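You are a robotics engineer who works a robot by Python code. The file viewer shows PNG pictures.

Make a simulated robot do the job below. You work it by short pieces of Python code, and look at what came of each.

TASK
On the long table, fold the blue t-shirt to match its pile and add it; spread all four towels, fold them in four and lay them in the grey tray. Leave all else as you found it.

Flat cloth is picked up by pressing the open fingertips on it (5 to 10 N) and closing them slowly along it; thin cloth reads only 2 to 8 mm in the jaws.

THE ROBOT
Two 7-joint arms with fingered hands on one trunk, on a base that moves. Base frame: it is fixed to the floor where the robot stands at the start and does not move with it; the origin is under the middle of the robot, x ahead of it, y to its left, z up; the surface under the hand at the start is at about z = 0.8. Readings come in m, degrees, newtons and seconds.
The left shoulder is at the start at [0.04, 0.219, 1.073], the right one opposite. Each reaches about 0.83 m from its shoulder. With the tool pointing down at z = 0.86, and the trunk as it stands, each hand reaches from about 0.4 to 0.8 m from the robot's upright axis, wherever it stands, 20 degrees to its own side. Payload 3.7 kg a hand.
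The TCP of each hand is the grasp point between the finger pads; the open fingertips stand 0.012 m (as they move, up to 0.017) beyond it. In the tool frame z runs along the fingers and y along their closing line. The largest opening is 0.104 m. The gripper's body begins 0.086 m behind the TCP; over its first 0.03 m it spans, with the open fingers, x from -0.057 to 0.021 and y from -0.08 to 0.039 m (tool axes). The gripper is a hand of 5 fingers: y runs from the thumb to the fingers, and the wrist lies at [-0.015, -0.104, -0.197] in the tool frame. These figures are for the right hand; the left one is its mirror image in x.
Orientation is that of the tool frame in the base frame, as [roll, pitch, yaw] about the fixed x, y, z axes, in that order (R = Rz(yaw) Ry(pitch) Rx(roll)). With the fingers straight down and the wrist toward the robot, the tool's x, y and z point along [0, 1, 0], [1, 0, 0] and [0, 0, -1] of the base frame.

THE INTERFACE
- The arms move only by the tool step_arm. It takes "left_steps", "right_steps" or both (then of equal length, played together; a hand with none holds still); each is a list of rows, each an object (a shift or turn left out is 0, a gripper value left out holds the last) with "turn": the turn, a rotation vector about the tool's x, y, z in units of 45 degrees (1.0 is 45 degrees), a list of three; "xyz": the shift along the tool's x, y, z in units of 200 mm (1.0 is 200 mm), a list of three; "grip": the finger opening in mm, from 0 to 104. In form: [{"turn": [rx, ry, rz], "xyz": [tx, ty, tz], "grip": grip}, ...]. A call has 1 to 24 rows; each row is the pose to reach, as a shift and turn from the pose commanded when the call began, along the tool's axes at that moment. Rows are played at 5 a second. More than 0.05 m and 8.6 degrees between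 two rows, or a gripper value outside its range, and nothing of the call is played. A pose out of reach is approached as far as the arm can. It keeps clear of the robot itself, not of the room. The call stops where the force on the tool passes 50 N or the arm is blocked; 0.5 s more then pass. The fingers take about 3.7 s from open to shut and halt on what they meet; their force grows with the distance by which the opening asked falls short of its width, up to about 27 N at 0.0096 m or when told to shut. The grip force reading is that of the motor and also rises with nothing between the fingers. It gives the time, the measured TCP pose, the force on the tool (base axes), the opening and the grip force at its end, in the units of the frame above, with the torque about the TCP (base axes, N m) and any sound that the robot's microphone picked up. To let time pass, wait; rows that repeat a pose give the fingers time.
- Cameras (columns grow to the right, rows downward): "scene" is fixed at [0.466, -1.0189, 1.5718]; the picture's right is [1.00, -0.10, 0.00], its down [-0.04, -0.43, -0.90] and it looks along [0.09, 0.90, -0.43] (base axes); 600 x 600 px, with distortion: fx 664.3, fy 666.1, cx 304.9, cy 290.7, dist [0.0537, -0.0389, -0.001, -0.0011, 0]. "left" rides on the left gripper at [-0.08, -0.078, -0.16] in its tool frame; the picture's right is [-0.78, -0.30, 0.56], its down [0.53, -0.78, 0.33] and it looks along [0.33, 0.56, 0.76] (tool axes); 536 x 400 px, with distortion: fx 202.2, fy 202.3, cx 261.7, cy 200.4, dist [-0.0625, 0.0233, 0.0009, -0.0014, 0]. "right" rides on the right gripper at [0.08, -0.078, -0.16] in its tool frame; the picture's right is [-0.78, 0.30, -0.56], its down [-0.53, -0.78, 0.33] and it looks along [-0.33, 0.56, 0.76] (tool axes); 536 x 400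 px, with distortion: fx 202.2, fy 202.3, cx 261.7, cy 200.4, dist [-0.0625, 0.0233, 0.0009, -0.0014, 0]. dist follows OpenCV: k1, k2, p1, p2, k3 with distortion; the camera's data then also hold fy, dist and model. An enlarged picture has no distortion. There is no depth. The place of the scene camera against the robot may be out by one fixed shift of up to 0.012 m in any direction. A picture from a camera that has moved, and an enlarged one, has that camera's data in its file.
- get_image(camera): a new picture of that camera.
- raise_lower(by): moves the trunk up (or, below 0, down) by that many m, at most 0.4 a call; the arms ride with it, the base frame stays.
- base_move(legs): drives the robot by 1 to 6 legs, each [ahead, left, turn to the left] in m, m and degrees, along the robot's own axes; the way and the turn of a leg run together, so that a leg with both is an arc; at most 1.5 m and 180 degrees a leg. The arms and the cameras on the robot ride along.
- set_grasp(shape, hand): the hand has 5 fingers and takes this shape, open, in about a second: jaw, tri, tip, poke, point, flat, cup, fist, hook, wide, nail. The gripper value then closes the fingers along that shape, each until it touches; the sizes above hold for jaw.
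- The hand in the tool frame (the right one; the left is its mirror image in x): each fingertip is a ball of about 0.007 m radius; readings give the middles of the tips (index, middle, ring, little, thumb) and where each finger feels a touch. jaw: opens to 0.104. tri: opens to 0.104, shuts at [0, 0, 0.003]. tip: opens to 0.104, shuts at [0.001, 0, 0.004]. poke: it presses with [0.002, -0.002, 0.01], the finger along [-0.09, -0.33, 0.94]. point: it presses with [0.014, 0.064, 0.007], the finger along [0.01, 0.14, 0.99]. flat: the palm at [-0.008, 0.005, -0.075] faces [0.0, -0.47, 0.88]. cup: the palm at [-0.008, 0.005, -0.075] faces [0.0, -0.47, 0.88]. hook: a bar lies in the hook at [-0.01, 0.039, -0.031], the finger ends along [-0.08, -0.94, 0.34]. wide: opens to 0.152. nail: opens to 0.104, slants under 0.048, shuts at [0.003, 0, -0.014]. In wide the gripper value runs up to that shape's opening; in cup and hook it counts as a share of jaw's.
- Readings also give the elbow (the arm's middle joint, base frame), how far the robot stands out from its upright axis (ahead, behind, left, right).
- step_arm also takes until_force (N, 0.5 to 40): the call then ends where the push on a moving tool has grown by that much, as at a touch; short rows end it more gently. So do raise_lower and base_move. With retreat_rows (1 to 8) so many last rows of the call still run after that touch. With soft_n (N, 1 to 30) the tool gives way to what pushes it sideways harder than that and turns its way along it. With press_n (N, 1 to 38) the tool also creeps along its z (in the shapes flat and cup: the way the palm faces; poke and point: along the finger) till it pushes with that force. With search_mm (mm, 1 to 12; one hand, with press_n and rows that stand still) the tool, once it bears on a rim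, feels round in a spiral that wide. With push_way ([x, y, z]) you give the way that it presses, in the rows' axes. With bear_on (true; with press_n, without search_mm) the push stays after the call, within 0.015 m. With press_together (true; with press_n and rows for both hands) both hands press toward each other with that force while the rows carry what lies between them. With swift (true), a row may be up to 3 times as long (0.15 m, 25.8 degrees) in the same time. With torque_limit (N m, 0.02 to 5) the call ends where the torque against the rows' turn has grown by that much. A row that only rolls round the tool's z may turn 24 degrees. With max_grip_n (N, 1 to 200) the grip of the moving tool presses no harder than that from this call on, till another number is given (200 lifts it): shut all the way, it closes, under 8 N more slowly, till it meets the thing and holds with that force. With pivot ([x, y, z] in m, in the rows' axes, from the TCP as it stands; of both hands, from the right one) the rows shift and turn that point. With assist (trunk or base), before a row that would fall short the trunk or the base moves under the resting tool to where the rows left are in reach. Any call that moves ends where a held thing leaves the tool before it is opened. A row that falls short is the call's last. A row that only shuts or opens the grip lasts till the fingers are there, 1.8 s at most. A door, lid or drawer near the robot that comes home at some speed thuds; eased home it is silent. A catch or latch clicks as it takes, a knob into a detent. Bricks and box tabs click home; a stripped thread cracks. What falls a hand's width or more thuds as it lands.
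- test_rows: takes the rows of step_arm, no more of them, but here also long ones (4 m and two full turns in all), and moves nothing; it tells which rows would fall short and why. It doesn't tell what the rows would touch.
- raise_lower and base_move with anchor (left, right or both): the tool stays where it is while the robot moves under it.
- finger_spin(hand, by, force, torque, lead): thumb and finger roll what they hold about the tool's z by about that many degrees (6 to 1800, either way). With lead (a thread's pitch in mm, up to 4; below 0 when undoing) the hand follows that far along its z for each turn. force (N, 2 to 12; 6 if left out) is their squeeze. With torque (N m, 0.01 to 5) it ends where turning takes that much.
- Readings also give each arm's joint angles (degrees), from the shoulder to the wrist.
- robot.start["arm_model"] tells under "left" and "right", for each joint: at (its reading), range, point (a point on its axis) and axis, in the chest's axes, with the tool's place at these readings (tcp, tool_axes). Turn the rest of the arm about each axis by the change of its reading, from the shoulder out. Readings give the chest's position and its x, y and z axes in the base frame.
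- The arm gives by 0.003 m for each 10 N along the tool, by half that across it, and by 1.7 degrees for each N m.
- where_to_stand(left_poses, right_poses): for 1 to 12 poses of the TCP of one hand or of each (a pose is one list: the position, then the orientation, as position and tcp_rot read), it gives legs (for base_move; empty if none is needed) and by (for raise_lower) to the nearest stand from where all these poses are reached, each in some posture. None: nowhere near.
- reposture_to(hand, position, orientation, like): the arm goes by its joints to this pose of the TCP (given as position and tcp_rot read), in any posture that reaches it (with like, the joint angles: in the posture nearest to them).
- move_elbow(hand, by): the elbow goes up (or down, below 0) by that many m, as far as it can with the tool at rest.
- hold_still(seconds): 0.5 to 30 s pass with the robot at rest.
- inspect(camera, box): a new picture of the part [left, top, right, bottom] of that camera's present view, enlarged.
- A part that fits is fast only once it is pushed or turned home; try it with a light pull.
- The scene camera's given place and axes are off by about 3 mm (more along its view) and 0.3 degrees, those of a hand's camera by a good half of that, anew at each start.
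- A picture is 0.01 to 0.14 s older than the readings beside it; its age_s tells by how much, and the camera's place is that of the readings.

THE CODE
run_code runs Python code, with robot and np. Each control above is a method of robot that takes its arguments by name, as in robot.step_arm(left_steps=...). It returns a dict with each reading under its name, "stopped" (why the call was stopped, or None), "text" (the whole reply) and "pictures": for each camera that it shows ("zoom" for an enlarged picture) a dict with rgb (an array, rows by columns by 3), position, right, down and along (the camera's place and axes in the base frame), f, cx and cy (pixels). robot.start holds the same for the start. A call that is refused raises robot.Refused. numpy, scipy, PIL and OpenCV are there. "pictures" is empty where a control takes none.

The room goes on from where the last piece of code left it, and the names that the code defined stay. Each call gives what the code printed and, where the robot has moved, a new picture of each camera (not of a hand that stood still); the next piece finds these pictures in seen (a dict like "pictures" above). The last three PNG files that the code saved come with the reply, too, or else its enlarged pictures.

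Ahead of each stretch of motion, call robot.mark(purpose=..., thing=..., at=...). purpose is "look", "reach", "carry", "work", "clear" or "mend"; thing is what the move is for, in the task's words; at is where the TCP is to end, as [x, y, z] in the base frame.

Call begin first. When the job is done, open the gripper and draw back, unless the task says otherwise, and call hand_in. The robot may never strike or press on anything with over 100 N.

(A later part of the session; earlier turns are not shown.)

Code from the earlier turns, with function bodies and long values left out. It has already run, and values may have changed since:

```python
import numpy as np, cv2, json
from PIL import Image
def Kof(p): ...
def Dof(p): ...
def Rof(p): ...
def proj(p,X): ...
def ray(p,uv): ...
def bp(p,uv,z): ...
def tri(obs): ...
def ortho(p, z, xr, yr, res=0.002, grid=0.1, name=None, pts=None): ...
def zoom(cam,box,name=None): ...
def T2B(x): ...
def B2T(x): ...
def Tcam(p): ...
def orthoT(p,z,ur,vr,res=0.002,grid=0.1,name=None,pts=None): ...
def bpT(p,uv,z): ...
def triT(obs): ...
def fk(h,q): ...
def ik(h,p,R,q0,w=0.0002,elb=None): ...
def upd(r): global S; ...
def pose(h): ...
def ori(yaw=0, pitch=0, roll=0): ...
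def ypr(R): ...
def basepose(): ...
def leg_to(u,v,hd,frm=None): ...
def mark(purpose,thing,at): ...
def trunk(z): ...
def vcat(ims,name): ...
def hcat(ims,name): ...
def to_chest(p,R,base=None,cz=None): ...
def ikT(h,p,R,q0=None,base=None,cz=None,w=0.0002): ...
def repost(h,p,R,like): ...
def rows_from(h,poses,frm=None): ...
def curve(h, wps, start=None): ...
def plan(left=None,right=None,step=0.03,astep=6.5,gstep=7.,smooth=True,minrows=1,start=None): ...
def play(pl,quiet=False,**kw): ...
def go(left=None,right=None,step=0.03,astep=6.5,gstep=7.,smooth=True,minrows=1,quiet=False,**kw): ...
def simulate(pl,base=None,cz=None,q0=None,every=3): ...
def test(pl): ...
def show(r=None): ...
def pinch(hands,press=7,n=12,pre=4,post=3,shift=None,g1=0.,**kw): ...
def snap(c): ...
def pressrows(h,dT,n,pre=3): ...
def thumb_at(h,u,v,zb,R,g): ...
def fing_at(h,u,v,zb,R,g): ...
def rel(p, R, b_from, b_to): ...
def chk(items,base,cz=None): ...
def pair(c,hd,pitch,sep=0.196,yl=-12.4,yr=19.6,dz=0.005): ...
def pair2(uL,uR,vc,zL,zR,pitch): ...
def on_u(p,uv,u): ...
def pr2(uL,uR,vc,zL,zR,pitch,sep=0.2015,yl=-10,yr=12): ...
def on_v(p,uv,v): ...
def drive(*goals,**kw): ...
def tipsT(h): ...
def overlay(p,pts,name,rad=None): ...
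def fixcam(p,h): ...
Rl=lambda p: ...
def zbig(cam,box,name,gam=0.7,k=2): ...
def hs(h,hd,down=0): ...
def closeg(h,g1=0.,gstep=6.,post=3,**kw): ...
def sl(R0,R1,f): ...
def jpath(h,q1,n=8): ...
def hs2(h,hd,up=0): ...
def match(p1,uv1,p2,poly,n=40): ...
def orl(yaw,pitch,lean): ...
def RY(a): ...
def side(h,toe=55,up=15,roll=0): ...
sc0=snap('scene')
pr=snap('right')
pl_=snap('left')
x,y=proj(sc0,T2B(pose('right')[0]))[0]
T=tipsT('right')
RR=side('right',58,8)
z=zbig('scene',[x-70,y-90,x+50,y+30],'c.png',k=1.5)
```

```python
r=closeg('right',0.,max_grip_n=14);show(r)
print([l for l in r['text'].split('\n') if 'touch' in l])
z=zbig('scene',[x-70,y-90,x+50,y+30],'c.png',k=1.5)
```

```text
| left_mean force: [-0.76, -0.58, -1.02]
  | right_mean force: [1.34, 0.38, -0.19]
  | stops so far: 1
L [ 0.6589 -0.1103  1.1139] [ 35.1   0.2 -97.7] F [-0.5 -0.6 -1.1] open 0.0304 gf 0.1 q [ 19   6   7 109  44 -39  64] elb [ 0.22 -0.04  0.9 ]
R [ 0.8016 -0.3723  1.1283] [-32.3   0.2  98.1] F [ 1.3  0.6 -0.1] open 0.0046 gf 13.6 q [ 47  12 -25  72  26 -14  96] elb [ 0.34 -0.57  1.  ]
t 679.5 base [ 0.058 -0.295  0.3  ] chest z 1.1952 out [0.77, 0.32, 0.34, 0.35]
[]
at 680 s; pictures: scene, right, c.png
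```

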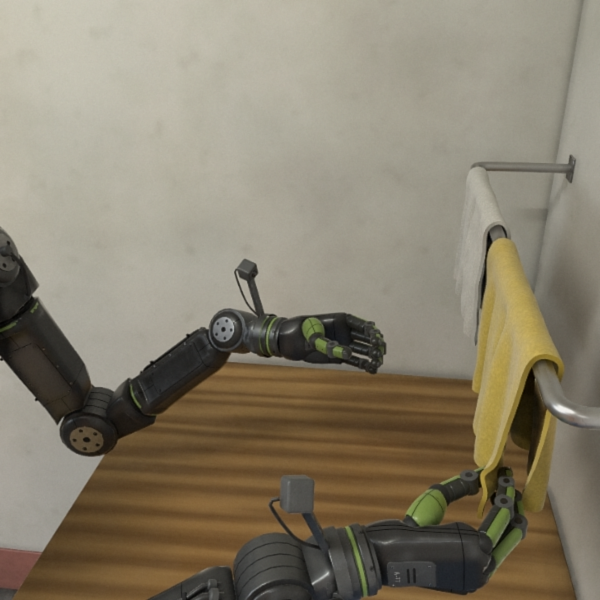

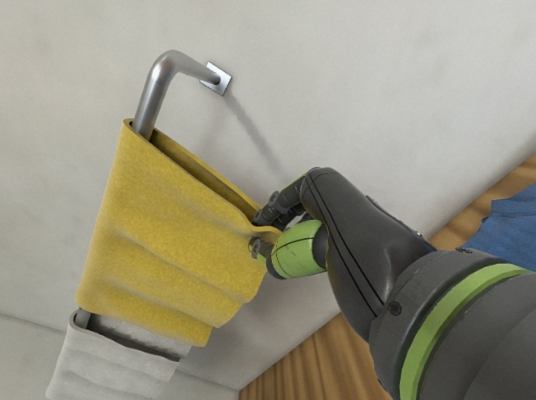

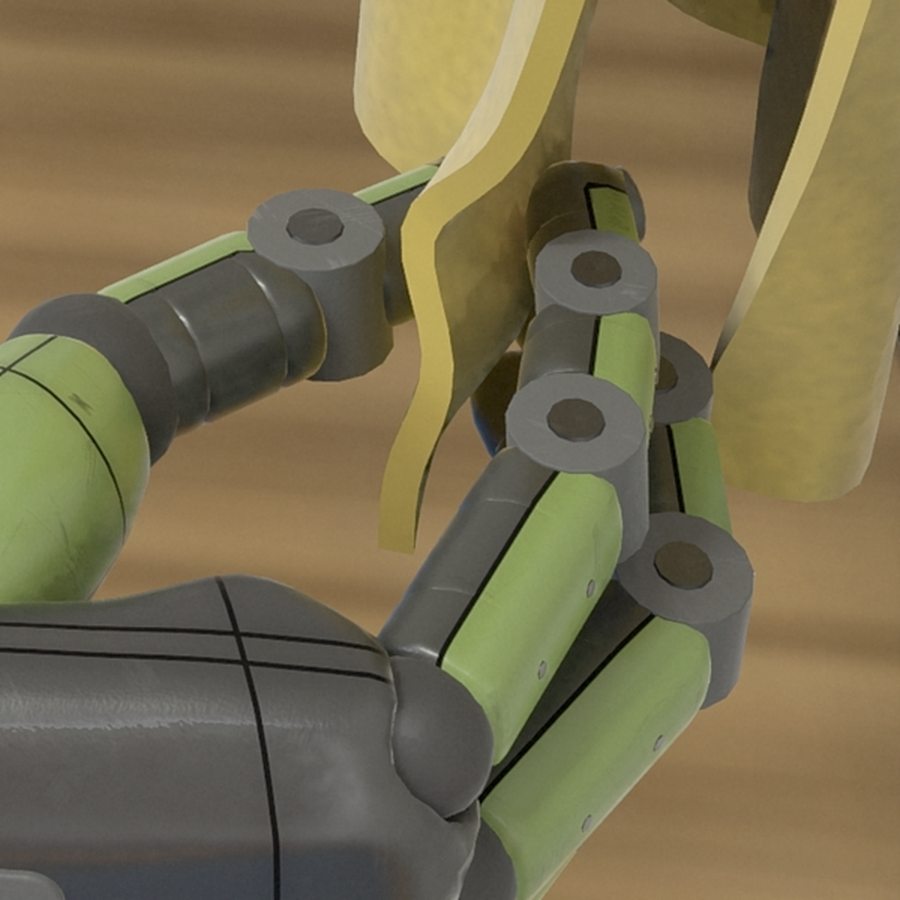

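```python
mark('reach','yellow towel',(0.715,-0.105,1.135))
RR1=side('right',58,8,15);RL1=side('left',58,8,8)
pl=plan(left=[((0.685,-0.105,1.125),side('left',56,8,3),30),((0.712,-0.105,1.135),RL1,30)],right=[((0.76,-0.372,1.133),side('right',58,8,7),0),((0.722,-0.376,1.15),RR1,0)],step=0.012)
simulate(pl);r=play(pl)
z=zbig('scene',[380,330,560,510],'c.png',k=1.5)
```

```text
l 0 [ 0.664 -0.109  1.116] [ 21   6   7 107  44 -40  64] elb [ 0.23 -0.04  0.91] 
l 3 [ 0.69  -0.105  1.127] [ 27   7   7 102  43 -45  67] elb [ 0.26 -0.03  0.92] 
l 6 [ 0.712 -0.105  1.135] [ 33   8   7  97  42 -49  70] elb [ 0.28 -0.03  0.94] 
r 0 [ 0.793 -0.372  1.129] [ 47  13 -25  73  26 -17  98] elb [ 0.34 -0.57  1.  ] 
r 3 [ 0.752 -0.372  1.135] [ 42  14 -21  89  22 -35 104] elb [ 0.32 -0.58  0.98] 
r 6 [ 0.722 -0.376  1.15 ] [ 42  15 -20  98  22 -49 108] elb [ 0.32 -0.59  0.98] 
  | stops so far: 1
L [ 0.7115 -0.1051  1.1353] [ 32.4  -6.9 -93.9] F [-0.5 -0.5 -1. ] open 0.0304 gf 0.2 q [ 32  13   2  99  43 -46  76] elb [ 0.28 -0.    0.95]
R [ 0.7213 -0.376   1.1498] [-32.9 -12.7  89.8] F [ 1.2  1.3 -0.8] open 0.0046 gf 13.9 q [ 41  14 -19 100  22 -51 108] elb [ 0.32 -0.58  0.98]
t 681.9 base [ 0.058 -0.295  0.3  ] chest z 1.1951 out [0.69, 0.32, 0.35, 0.36]
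at 682 s; pictures: scene, right, left, c.png
```

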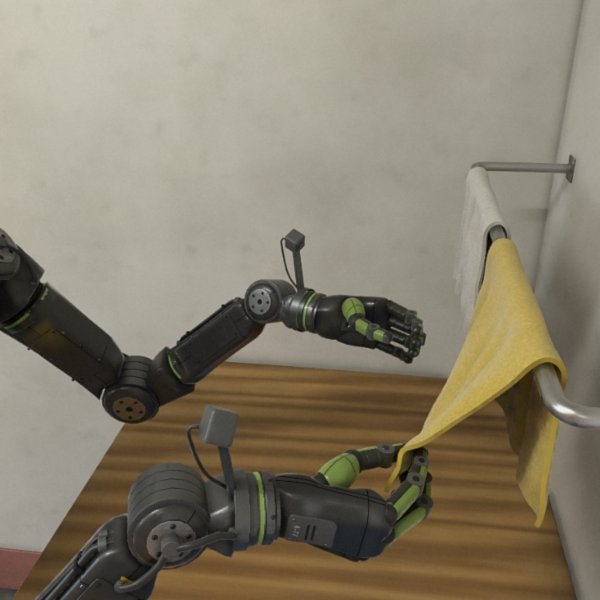

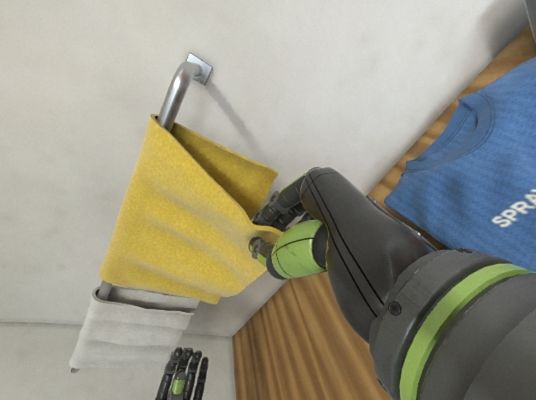

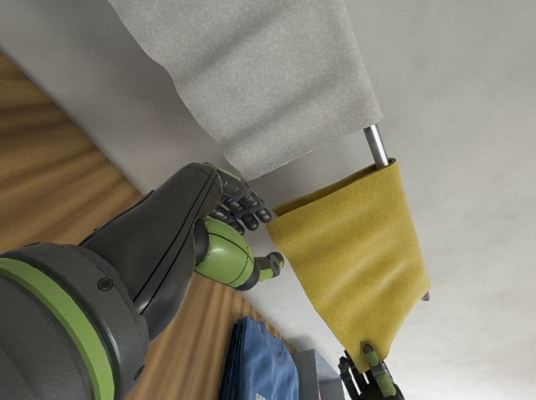

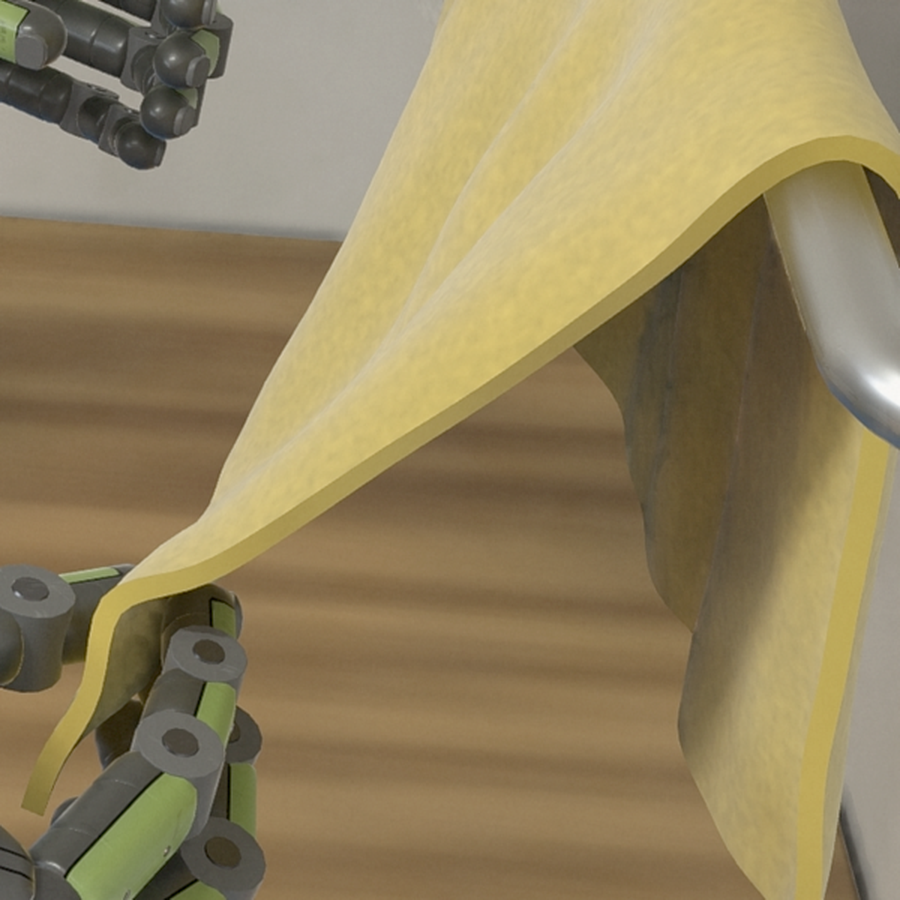

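```python
zl=zbig('left',[220,150,320,250],'a.png',k=1.5)
zr=zbig('right',[160,260,260,360],'b.png',k=1.5)
```

```text
at 682 s; pictures: a.png, b.png
```

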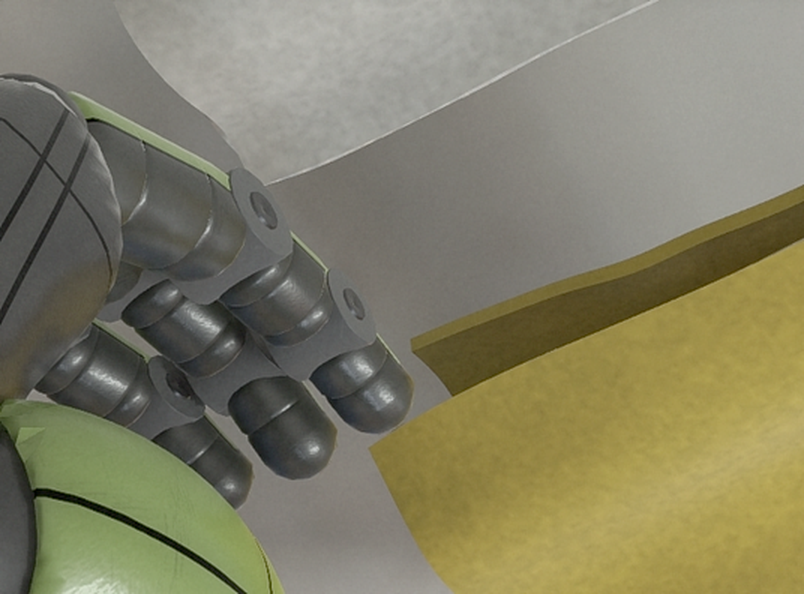

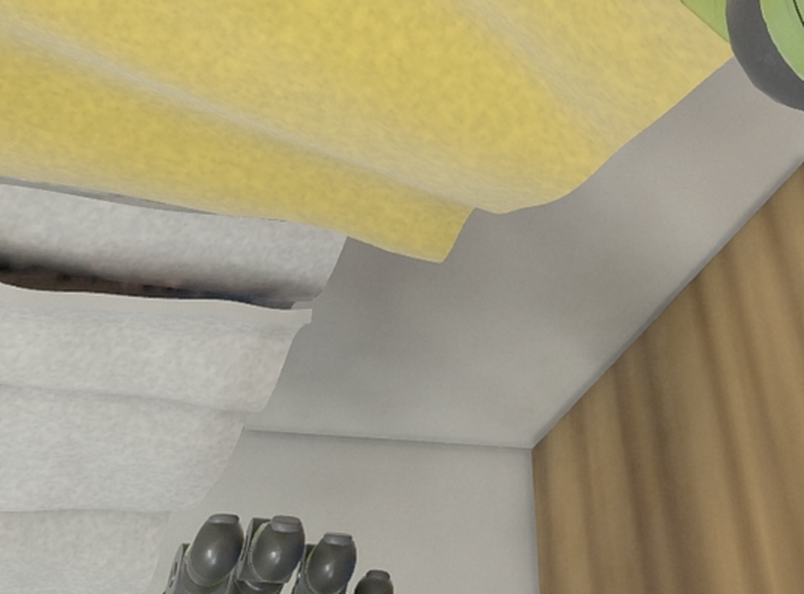

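```python
print(triT([(zl,np.array([370,449])/1.5),(zr,np.array([443,262])/1.5)]))
print(triT([(zl,np.array([255,186])/1.5),(zr,np.array([311,311])/1.5)]))
print('back',on_u(zl,np.array([[412,345]])/1.5,0.826))
print('edge',on_v(zl,np.array([[370,449],[450,397],[600,330],[800,240]])/1.5,-0.157))
print(tipsT('left'))
```

```text
(array([ 0.7959, -0.1484,  1.0901]), [0.0093, 0.0093])
(array([ 0.8137, -0.0786,  1.1028]), [0.0052, 0.0052])
back [[ 0.826  -0.1392  1.1134]]
edge [[ 0.8163 -0.157   1.0904]
 [ 0.8241 -0.157   1.1146]
 [ 0.8243 -0.157   1.158 ]
 [ 0.8248 -0.157   1.2099]]
[[ 0.7328 -0.096   1.1392]
 [ 0.7319 -0.0982  1.1216]
 [ 0.7302 -0.0963  1.1055]
 [ 0.7236 -0.0867  1.0886]
 [ 0.6942 -0.1196  1.1391]]
at 682 s; pictures: none, as the robot has not moved
```

```python
RL=side('left',55,8,0)
mark('reach','yellow towel',(0.79,-0.175,1.122))
pl=plan(left=[((0.745,-0.112,1.105),side('left',56,8,3),27),((0.782,-0.122,1.092),RL,24)],step=0.012)
simulate(pl);r=play(pl)
zl2=zbig('left',[220,170,340,270],'a.png',k=1.5)
zr2=zbig('right',[160,260,260,360],'b.png',k=1.5)
print(tipsT('left'))
```

```text
l 0 [ 0.716 -0.106  1.129] [ 32  13   1  96  43 -43  74] elb [ 0.28 -0.    0.94] 
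l 3 [ 0.743 -0.112  1.106] [ 33  12  -2  87  48 -31  66] elb [ 0.28 -0.01  0.95] 
l 6 [ 0.775 -0.12   1.093] [ 37  12  -7  76  57 -21  57] elb [ 0.3  -0.01  0.96] 
l 7 [ 0.782 -0.122  1.092] [ 38  13  -9  74  60 -19  54] elb [ 0.31 -0.01  0.96] 
  | stops so far: 1
L [ 0.7822 -0.1225  1.0921] [ 34.9  -0.2 -98. ] F [-0.4 -0.8 -1.2] open 0.0262 gf 0.1 q [ 38  12  -7  75  59 -21  54] elb [ 0.3  -0.01  0.96]
R [ 0.7212 -0.376   1.1498] [-32.9 -12.7  89.8] F [ 1.3  0.9 -0.8] open 0.0046 gf 14.2 q [ 41  14 -19 100  22 -51 108] elb [ 0.32 -0.58  0.98]
t 684.7 base [ 0.058 -0.295  0.3  ] chest z 1.1951 out [0.76, 0.32, 0.34, 0.36]
[[ 0.8004 -0.1137  1.0984]
 [ 0.8018 -0.1159  1.0816]
 [ 0.8006 -0.1142  1.0653]
 [ 0.7968 -0.1059  1.0478]
 [ 0.7667 -0.1371  1.093 ]]
at 685 s; pictures: scene, left, a.png, b.png
```

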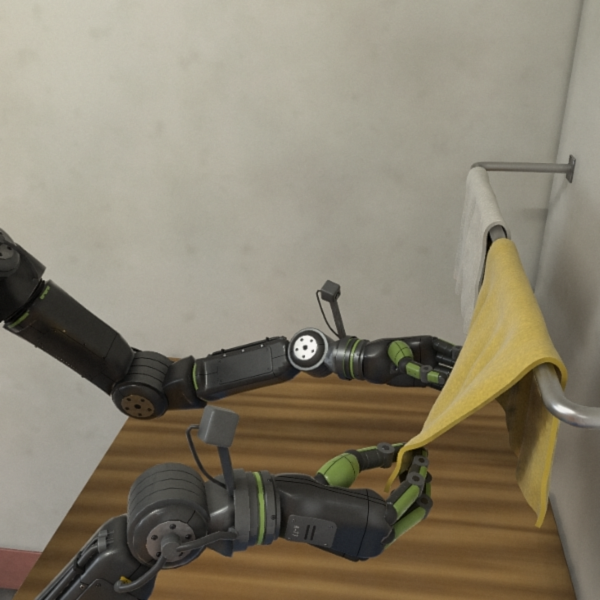

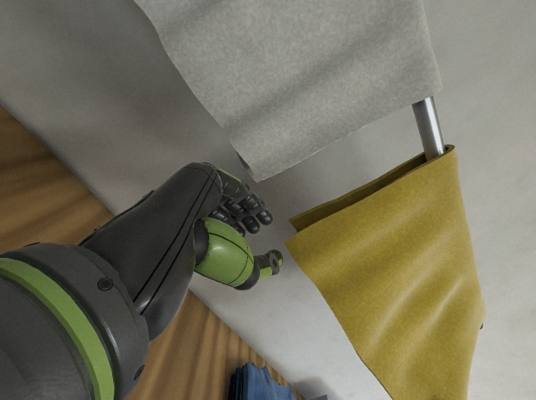

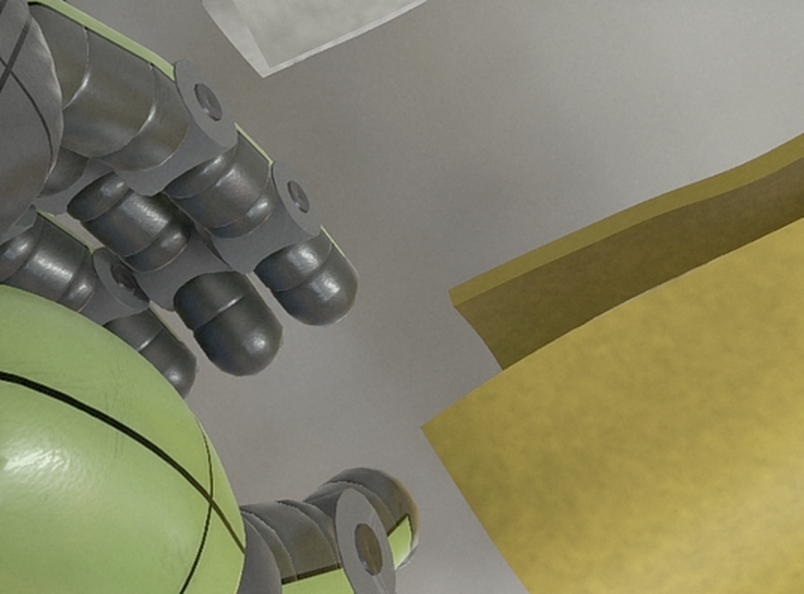

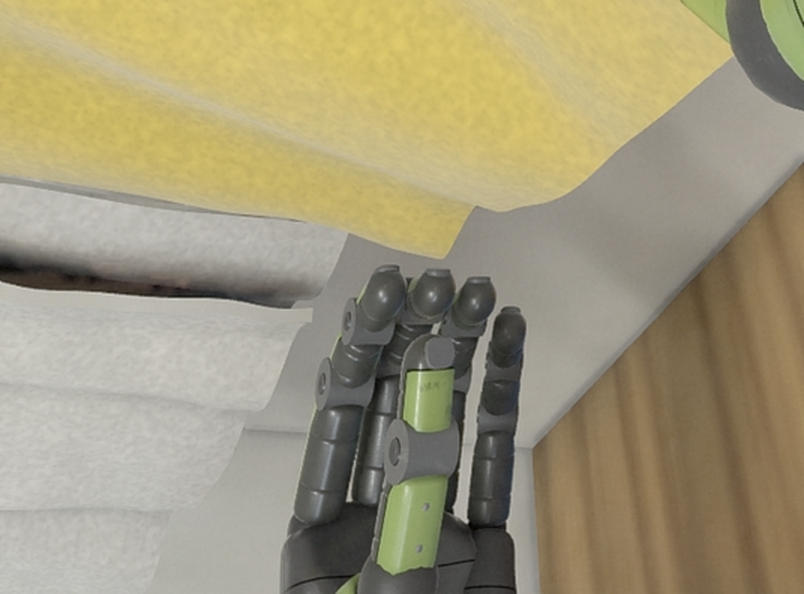

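```python
T=tipsT('left')
print('pred L',np.round(proj(zl2,T2B(T))*1.5));print('pred R',np.round(proj(zr2,T2B(T))*1.5))
print('index',triT([(zl2,np.array([320,287])/1.5),(zr2,np.array([385,290])/1.5)]),T[0])
print('middle',triT([(zl2,np.array([243,337])/1.5),(zr2,np.array([431,292])/1.5)]),T[1])
print('thumb',triT([(zl2,np.array([372,512])/1.5),(zr2,np.array([429,358])/1.5)]),T[4])
print('corner',triT([(zl2,np.array([422,428])/1.5),(zr2,np.array([445,259])/1.5)]))
print('corner LL',triT([(zl2,np.array([422,428])/1.5),(zl,np.array([370,449])/1.5)]))
print('back LL',triT([(zl2,np.array([451,300])/1.5),(zl,np.array([412,345])/1.5)]))
print('white',triT([(zl2,np.array([266,77])/1.5),(zr2,np.array([311,311])/1.5)]))
```

```text
pred L [[322. 284.]
 [248. 334.]
 [165. 372.]
 [ 55. 394.]
 [375. 521.]]
pred R [[350. 288.]
 [400. 286.]
 [442. 297.]
 [478. 325.]
 [394. 358.]]
index (array([ 0.8009, -0.1161,  1.0923]), [0.0052, 0.0052]) [ 0.8004 -0.1137  1.0984]
middle (array([ 0.8013, -0.1176,  1.0758]), [0.0047, 0.0047]) [ 0.8018 -0.1159  1.0816]
thumb (array([ 0.7684, -0.1392,  1.0875]), [0.0052, 0.0052]) [ 0.7667 -0.1371  1.093 ]
corner (array([ 0.7947, -0.1491,  1.0906]), [0.0092, 0.0092])
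corner LL (array([ 0.7978, -0.1462,  1.0992]), [0.0006, 0.0006])
back LL (array([ 0.8334, -0.1448,  1.11  ]), [0.0016, 0.0016])
white (array([ 0.8108, -0.0811,  1.1037]), [0.0046, 0.0046])
at 685 s; pictures: none, as the robot has not moved
```

```python
mark('reach','yellow towel',(0.795,-0.173,1.12))
r=go(left=[((0.795,-0.138,1.098),RL,24),((0.796,-0.16,1.112),RL,24),((0.795,-0.173,1.12),RL,24)],step=0.009,quiet=True)
zl3=zbig('left',[220,170,340,270],'a.png',k=1.5)
zr3=zbig('right',[160,260,260,360],'b.png',k=1.5)
```

```text
at 687 s; pictures: scene, left, a.png, b.png
```

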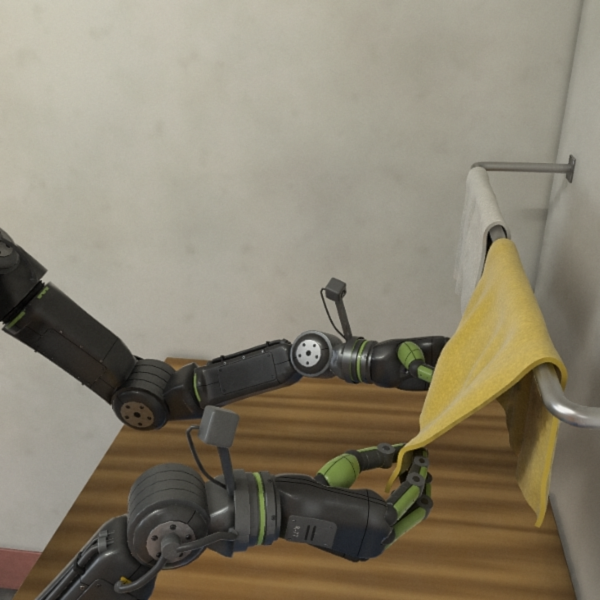

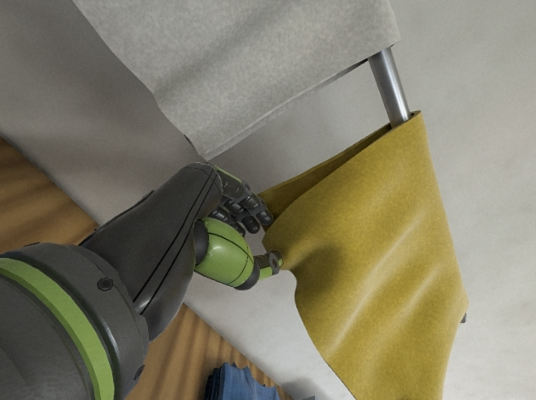

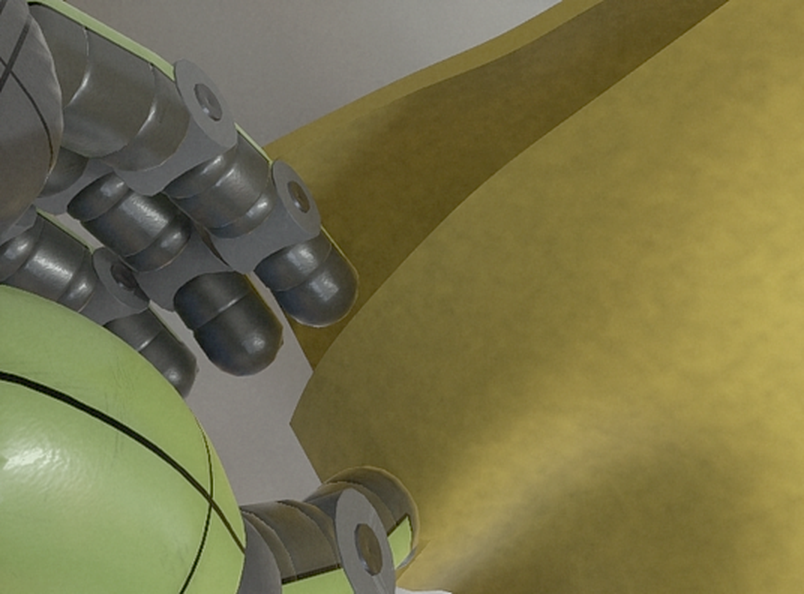

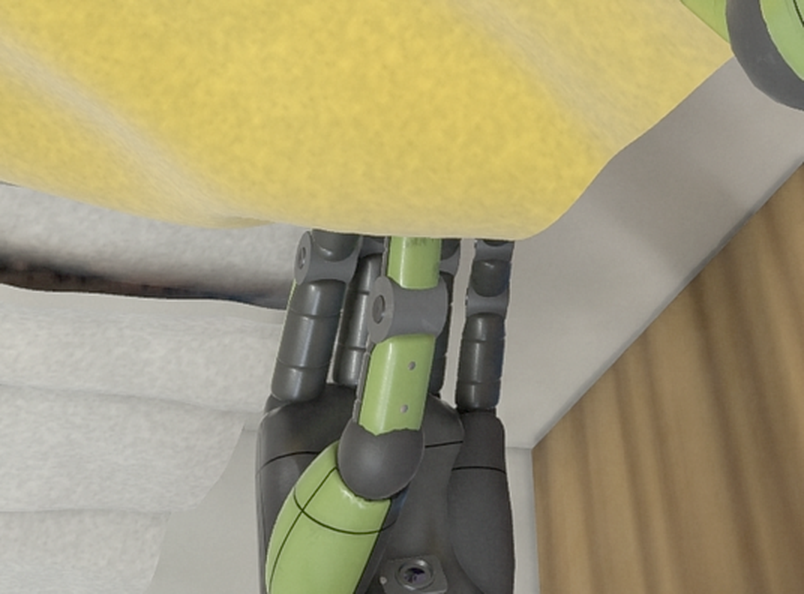

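```python
T=tipsT('left');print(T,pose('left')[0])
for zz in [1.095,1.10,1.105,1.11,1.115]:
    print(zz,np.round(bpT(zl3,np.array([[290,425],[320,480],[400,588],[450,594]])/1.5,zz),3).tolist())
zl4=zbig('left',[200,150,400,400],'a.png',k=1.5)
z=zbig('scene',[380,280,520,420],'c.png',k=1.5)
print(B2T(zl3['position']))
```

```text
[[ 0.8126 -0.1641  1.1263]
 [ 0.8141 -0.1662  1.1095]
 [ 0.8131 -0.1642  1.0931]
 [ 0.8095 -0.1558  1.0756]
 [ 0.779  -0.1874  1.1203]] [ 0.7944 -0.1729  1.1197]
1.095 [[0.84, -0.202, 1.095], [0.835, -0.214, 1.095], [0.833, -0.246, 1.095], [0.856, -0.274, 1.095]]
1.1 [[0.827, -0.194, 1.1], [0.822, -0.205, 1.1], [0.821, -0.236, 1.1], [0.842, -0.262, 1.1]]
1.105 [[0.815, -0.187, 1.105], [0.81, -0.197, 1.105], [0.808, -0.226, 1.105], [0.828, -0.249, 1.105]]
1.11 [[0.802, -0.179, 1.11], [0.797, -0.189, 1.11], [0.796, -0.215, 1.11], [0.815, -0.237, 1.11]]
1.115 [[0.789, -0.172, 1.115], [0.785, -0.18, 1.115], [0.784, -0.205, 1.115], [0.801, -0.225, 1.115]]
[ 0.6341 -0.0788  1.1759]
at 687 s; pictures: a.png, c.png
```

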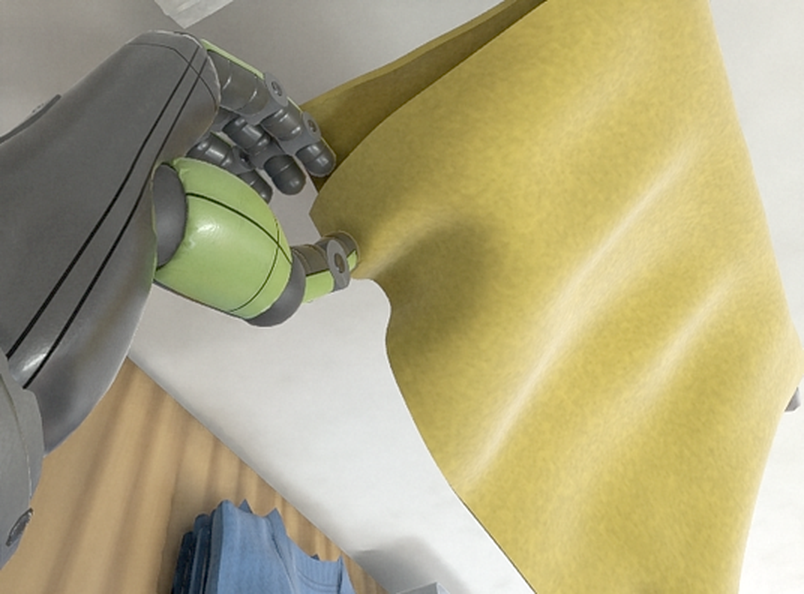

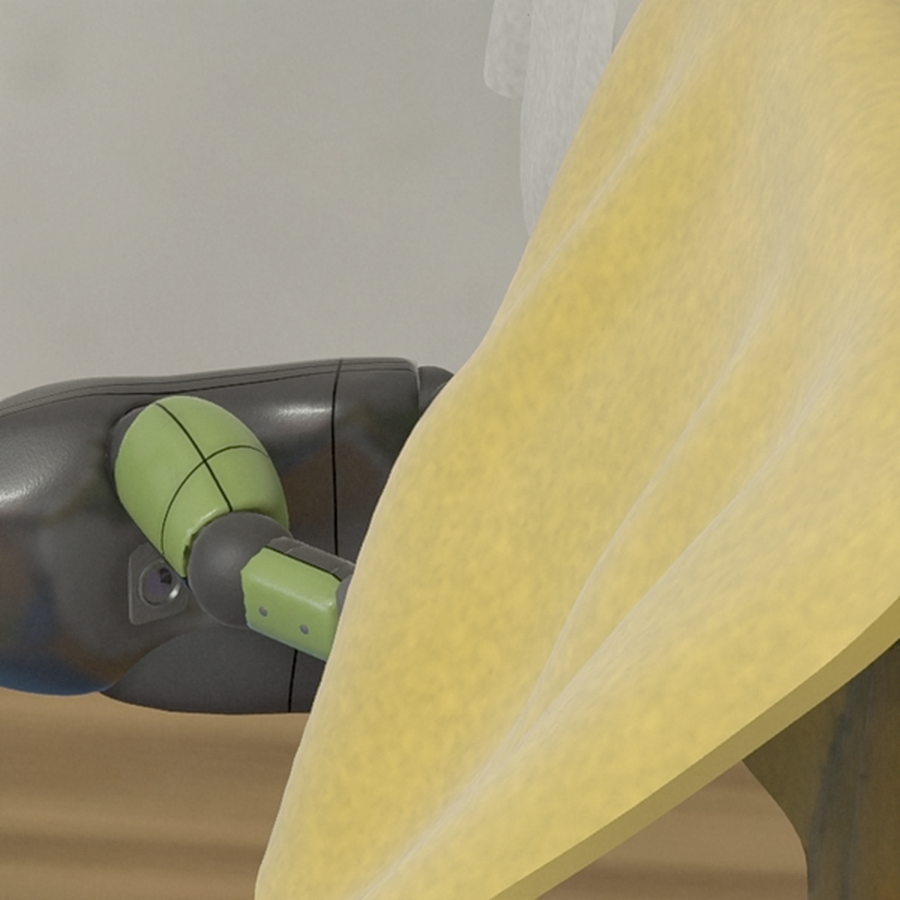

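```python
mark('mend','yellow towel',(0.786,-0.18,1.12))
RL=side('left',67,8,0)
pl=plan(left=[((0.785,-0.143,1.10),RL,42)],step=0.01,astep=4)
simulate(pl);r=play(pl)
zl5=zbig('left',[220,170,340,270],'a.png',k=1.5)
zr5=zbig('right',[160,260,260,360],'b.png',k=1.5)
print(tipsT('left'))
```

```text
l 0 [ 0.792 -0.165  1.115] [ 43   9 -11  71  57 -20  57] elb [ 0.32 -0.02  0.98] 
l 3 [ 0.785 -0.143  1.1  ] [ 44  11  -5  64  85 -32  29] elb [ 0.33 -0.01  0.99] 
  | stops so far: 1
L [ 0.7847 -0.1438  1.0998] [ 23.3  -0.2 -98.3] F [-0.4 -0.5 -1.1] open 0.0409 gf 0.0 q [ 46  21 -22  66  99 -21  31] elb [0.32 0.03 1.  ]
R [ 0.7213 -0.3759  1.1497] [-33.  -12.7  89.8] F [ 1.3  0.9 -0.8] open 0.0046 gf 13.5 q [ 41  14 -19 100  22 -51 108] elb [ 0.32 -0.58  0.98]
t 688.5 base [ 0.058 -0.295  0.3  ] chest z 1.1949 out [0.77, 0.32, 0.4, 0.36]
[[ 0.8112 -0.1357  1.1062]
 [ 0.812  -0.1379  1.0898]
 [ 0.8119 -0.1365  1.0733]
 [ 0.8096 -0.1273  1.0559]
 [ 0.7606 -0.1581  1.1006]]
at 689 s; pictures: scene, left, a.png, b.png
```

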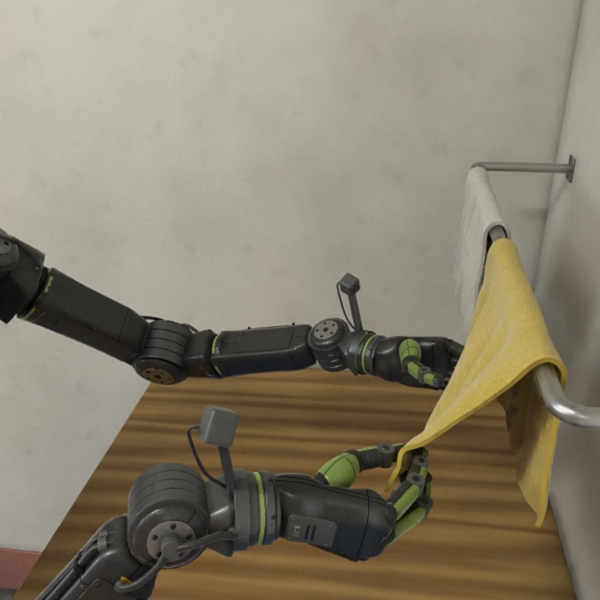

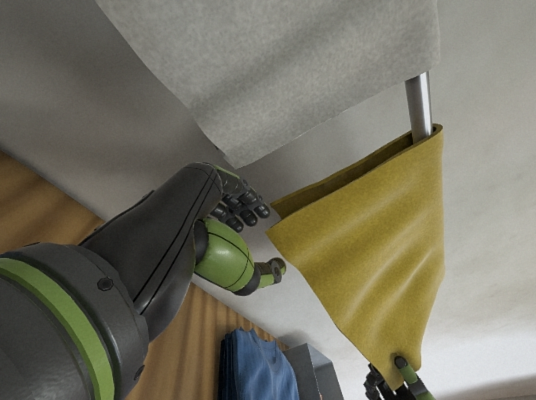

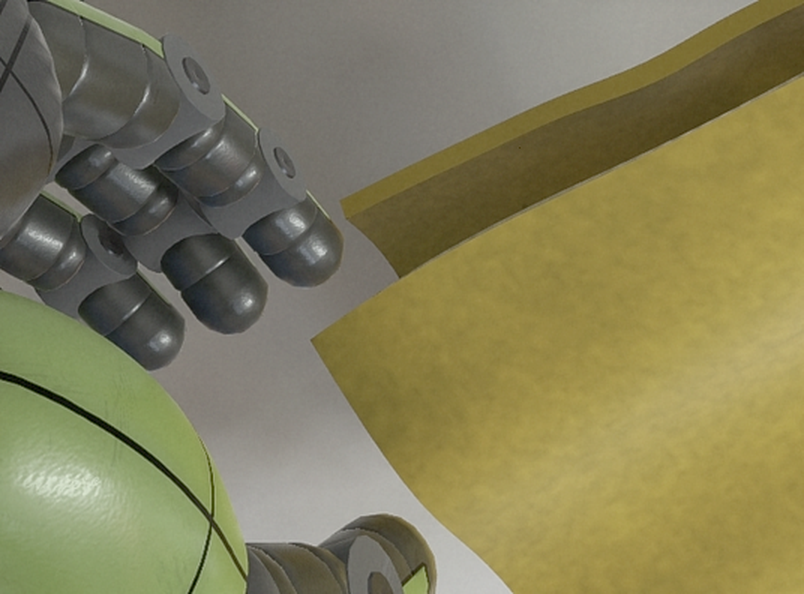

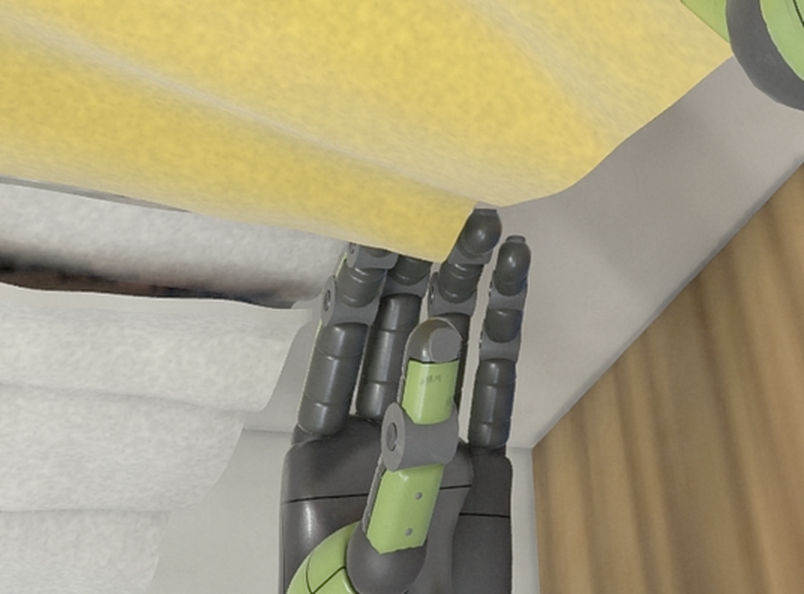

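```python
mark('reach','yellow towel',(0.786,-0.178,1.117))
r=go(left=[((0.787,-0.16,1.107),RL,42),((0.786,-0.178,1.117),RL,42)],step=0.008,quiet=True)
zl6=zbig('left',[220,170,340,270],'a.png',k=1.5)
zr6=zbig('right',[160,260,260,360],'b.png',k=1.5)
print(tipsT('left'))
```

```text
[[ 0.813  -0.1699  1.1241]
 [ 0.8139 -0.1719  1.1076]
 [ 0.8138 -0.1705  1.0912]
 [ 0.8116 -0.161   1.0738]
 [ 0.7622 -0.1918  1.1183]]
at 690 s; pictures: scene, left, a.png, b.png
```

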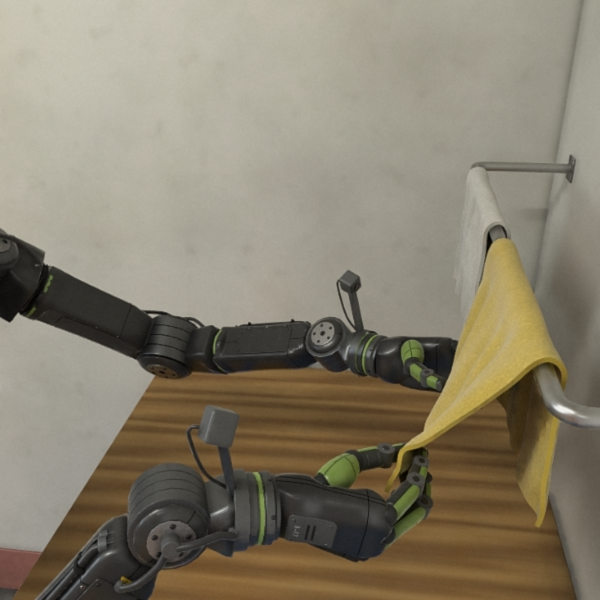

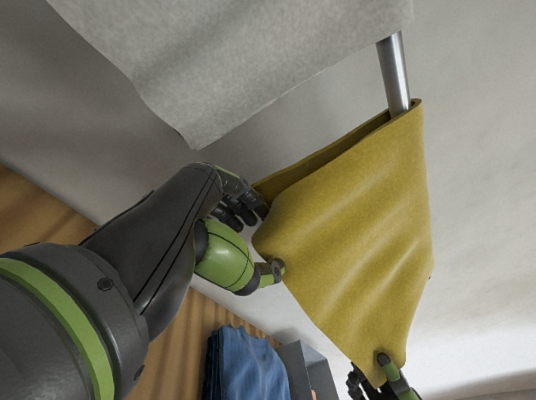

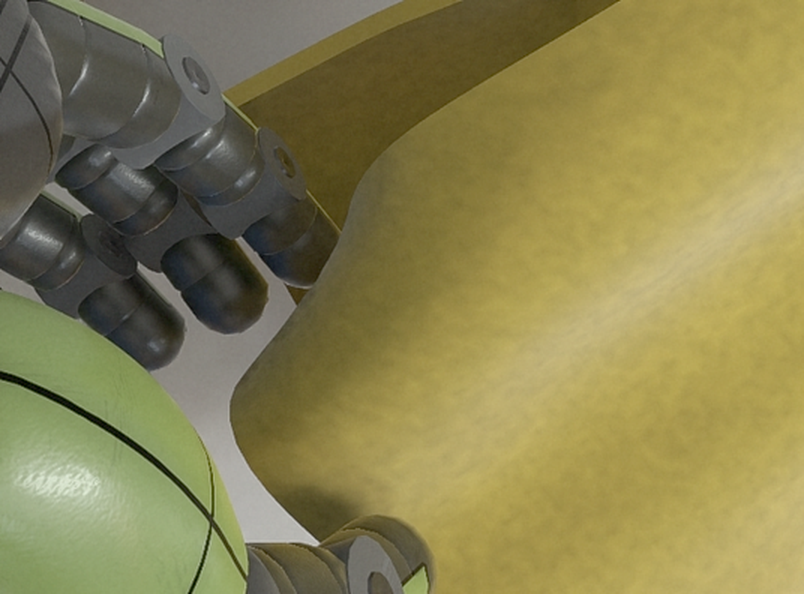

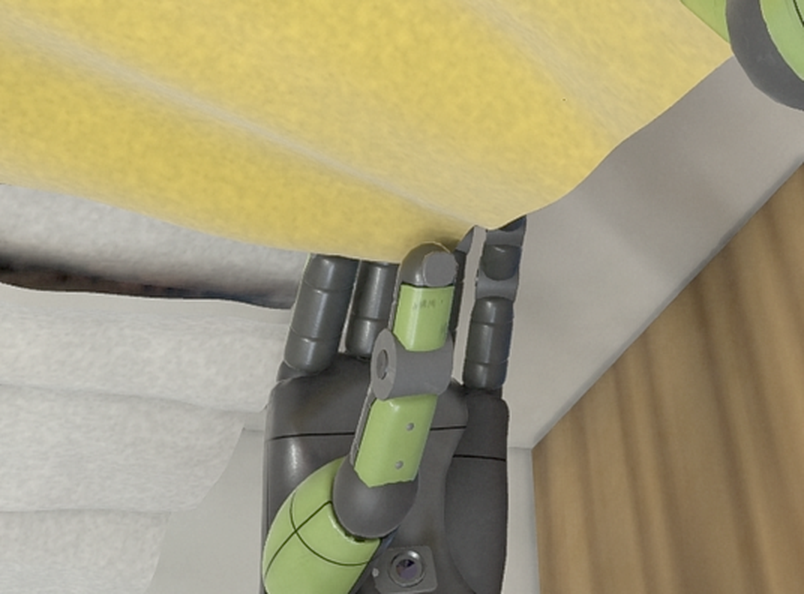

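```python
mark('mend','yellow towel',(0.79,-0.178,1.115))
r=go(left=[((0.79,-0.178,1.115),RL,66)],step=0.008,gstep=5,quiet=True)
zl6=zbig('left',[220,170,340,270],'a.png',k=1.5)
zr6=zbig('right',[160,260,260,360],'b.png',k=1.5)
print(tipsT('left'))
```

```text
[[ 0.8275 -0.1652  1.1211]
 [ 0.8288 -0.1681  1.1039]
 [ 0.8276 -0.1663  1.0865]
 [ 0.8236 -0.1585  1.0715]
 [ 0.7524 -0.1971  1.1147]]
at 692 s; pictures: scene, left, a.png, b.png
```

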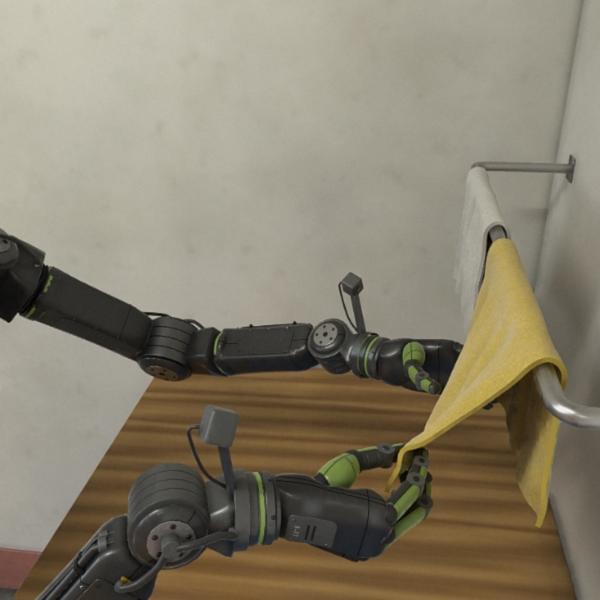

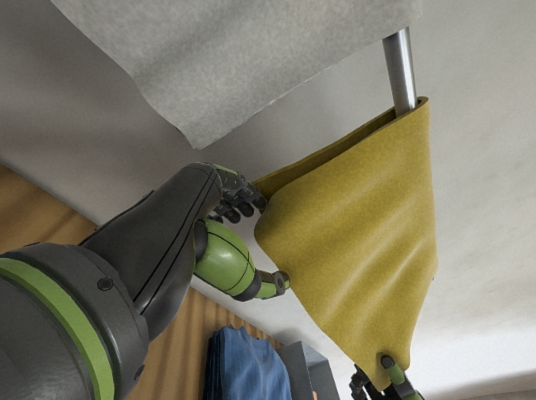

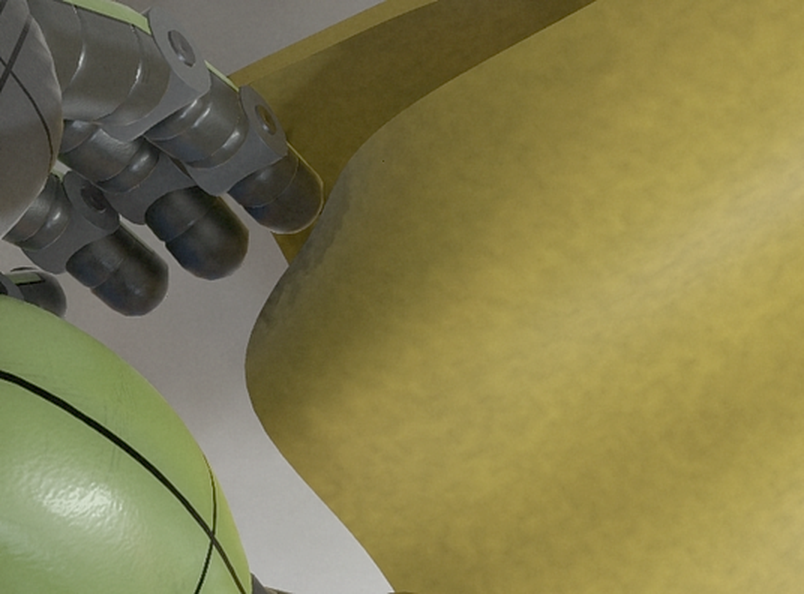

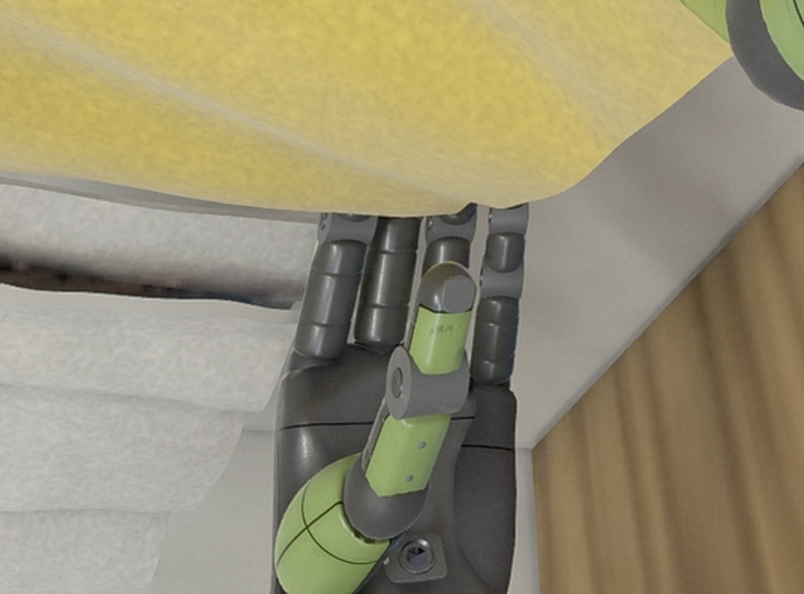

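```python
mark('mend','yellow towel',(0.79,-0.175,1.078))
r=go(left=[((0.79,-0.17,1.095),RL,60),((0.79,-0.174,1.076),RL,52)],step=0.01,gstep=5,quiet=True)
zl6=zbig('left',[220,170,340,270],'a.png',k=1.5)
zr6=zbig('right',[160,260,260,360],'b.png',k=1.5)
print(tipsT('left'))
```

```text
[[ 0.8218 -0.1644  1.0829]
 [ 0.8232 -0.1673  1.066 ]
 [ 0.8216 -0.1652  1.0484]
 [ 0.8204 -0.1546  1.032 ]
 [ 0.7601 -0.1911  1.0768]]
at 693 s; pictures: scene, left, a.png, b.png
```

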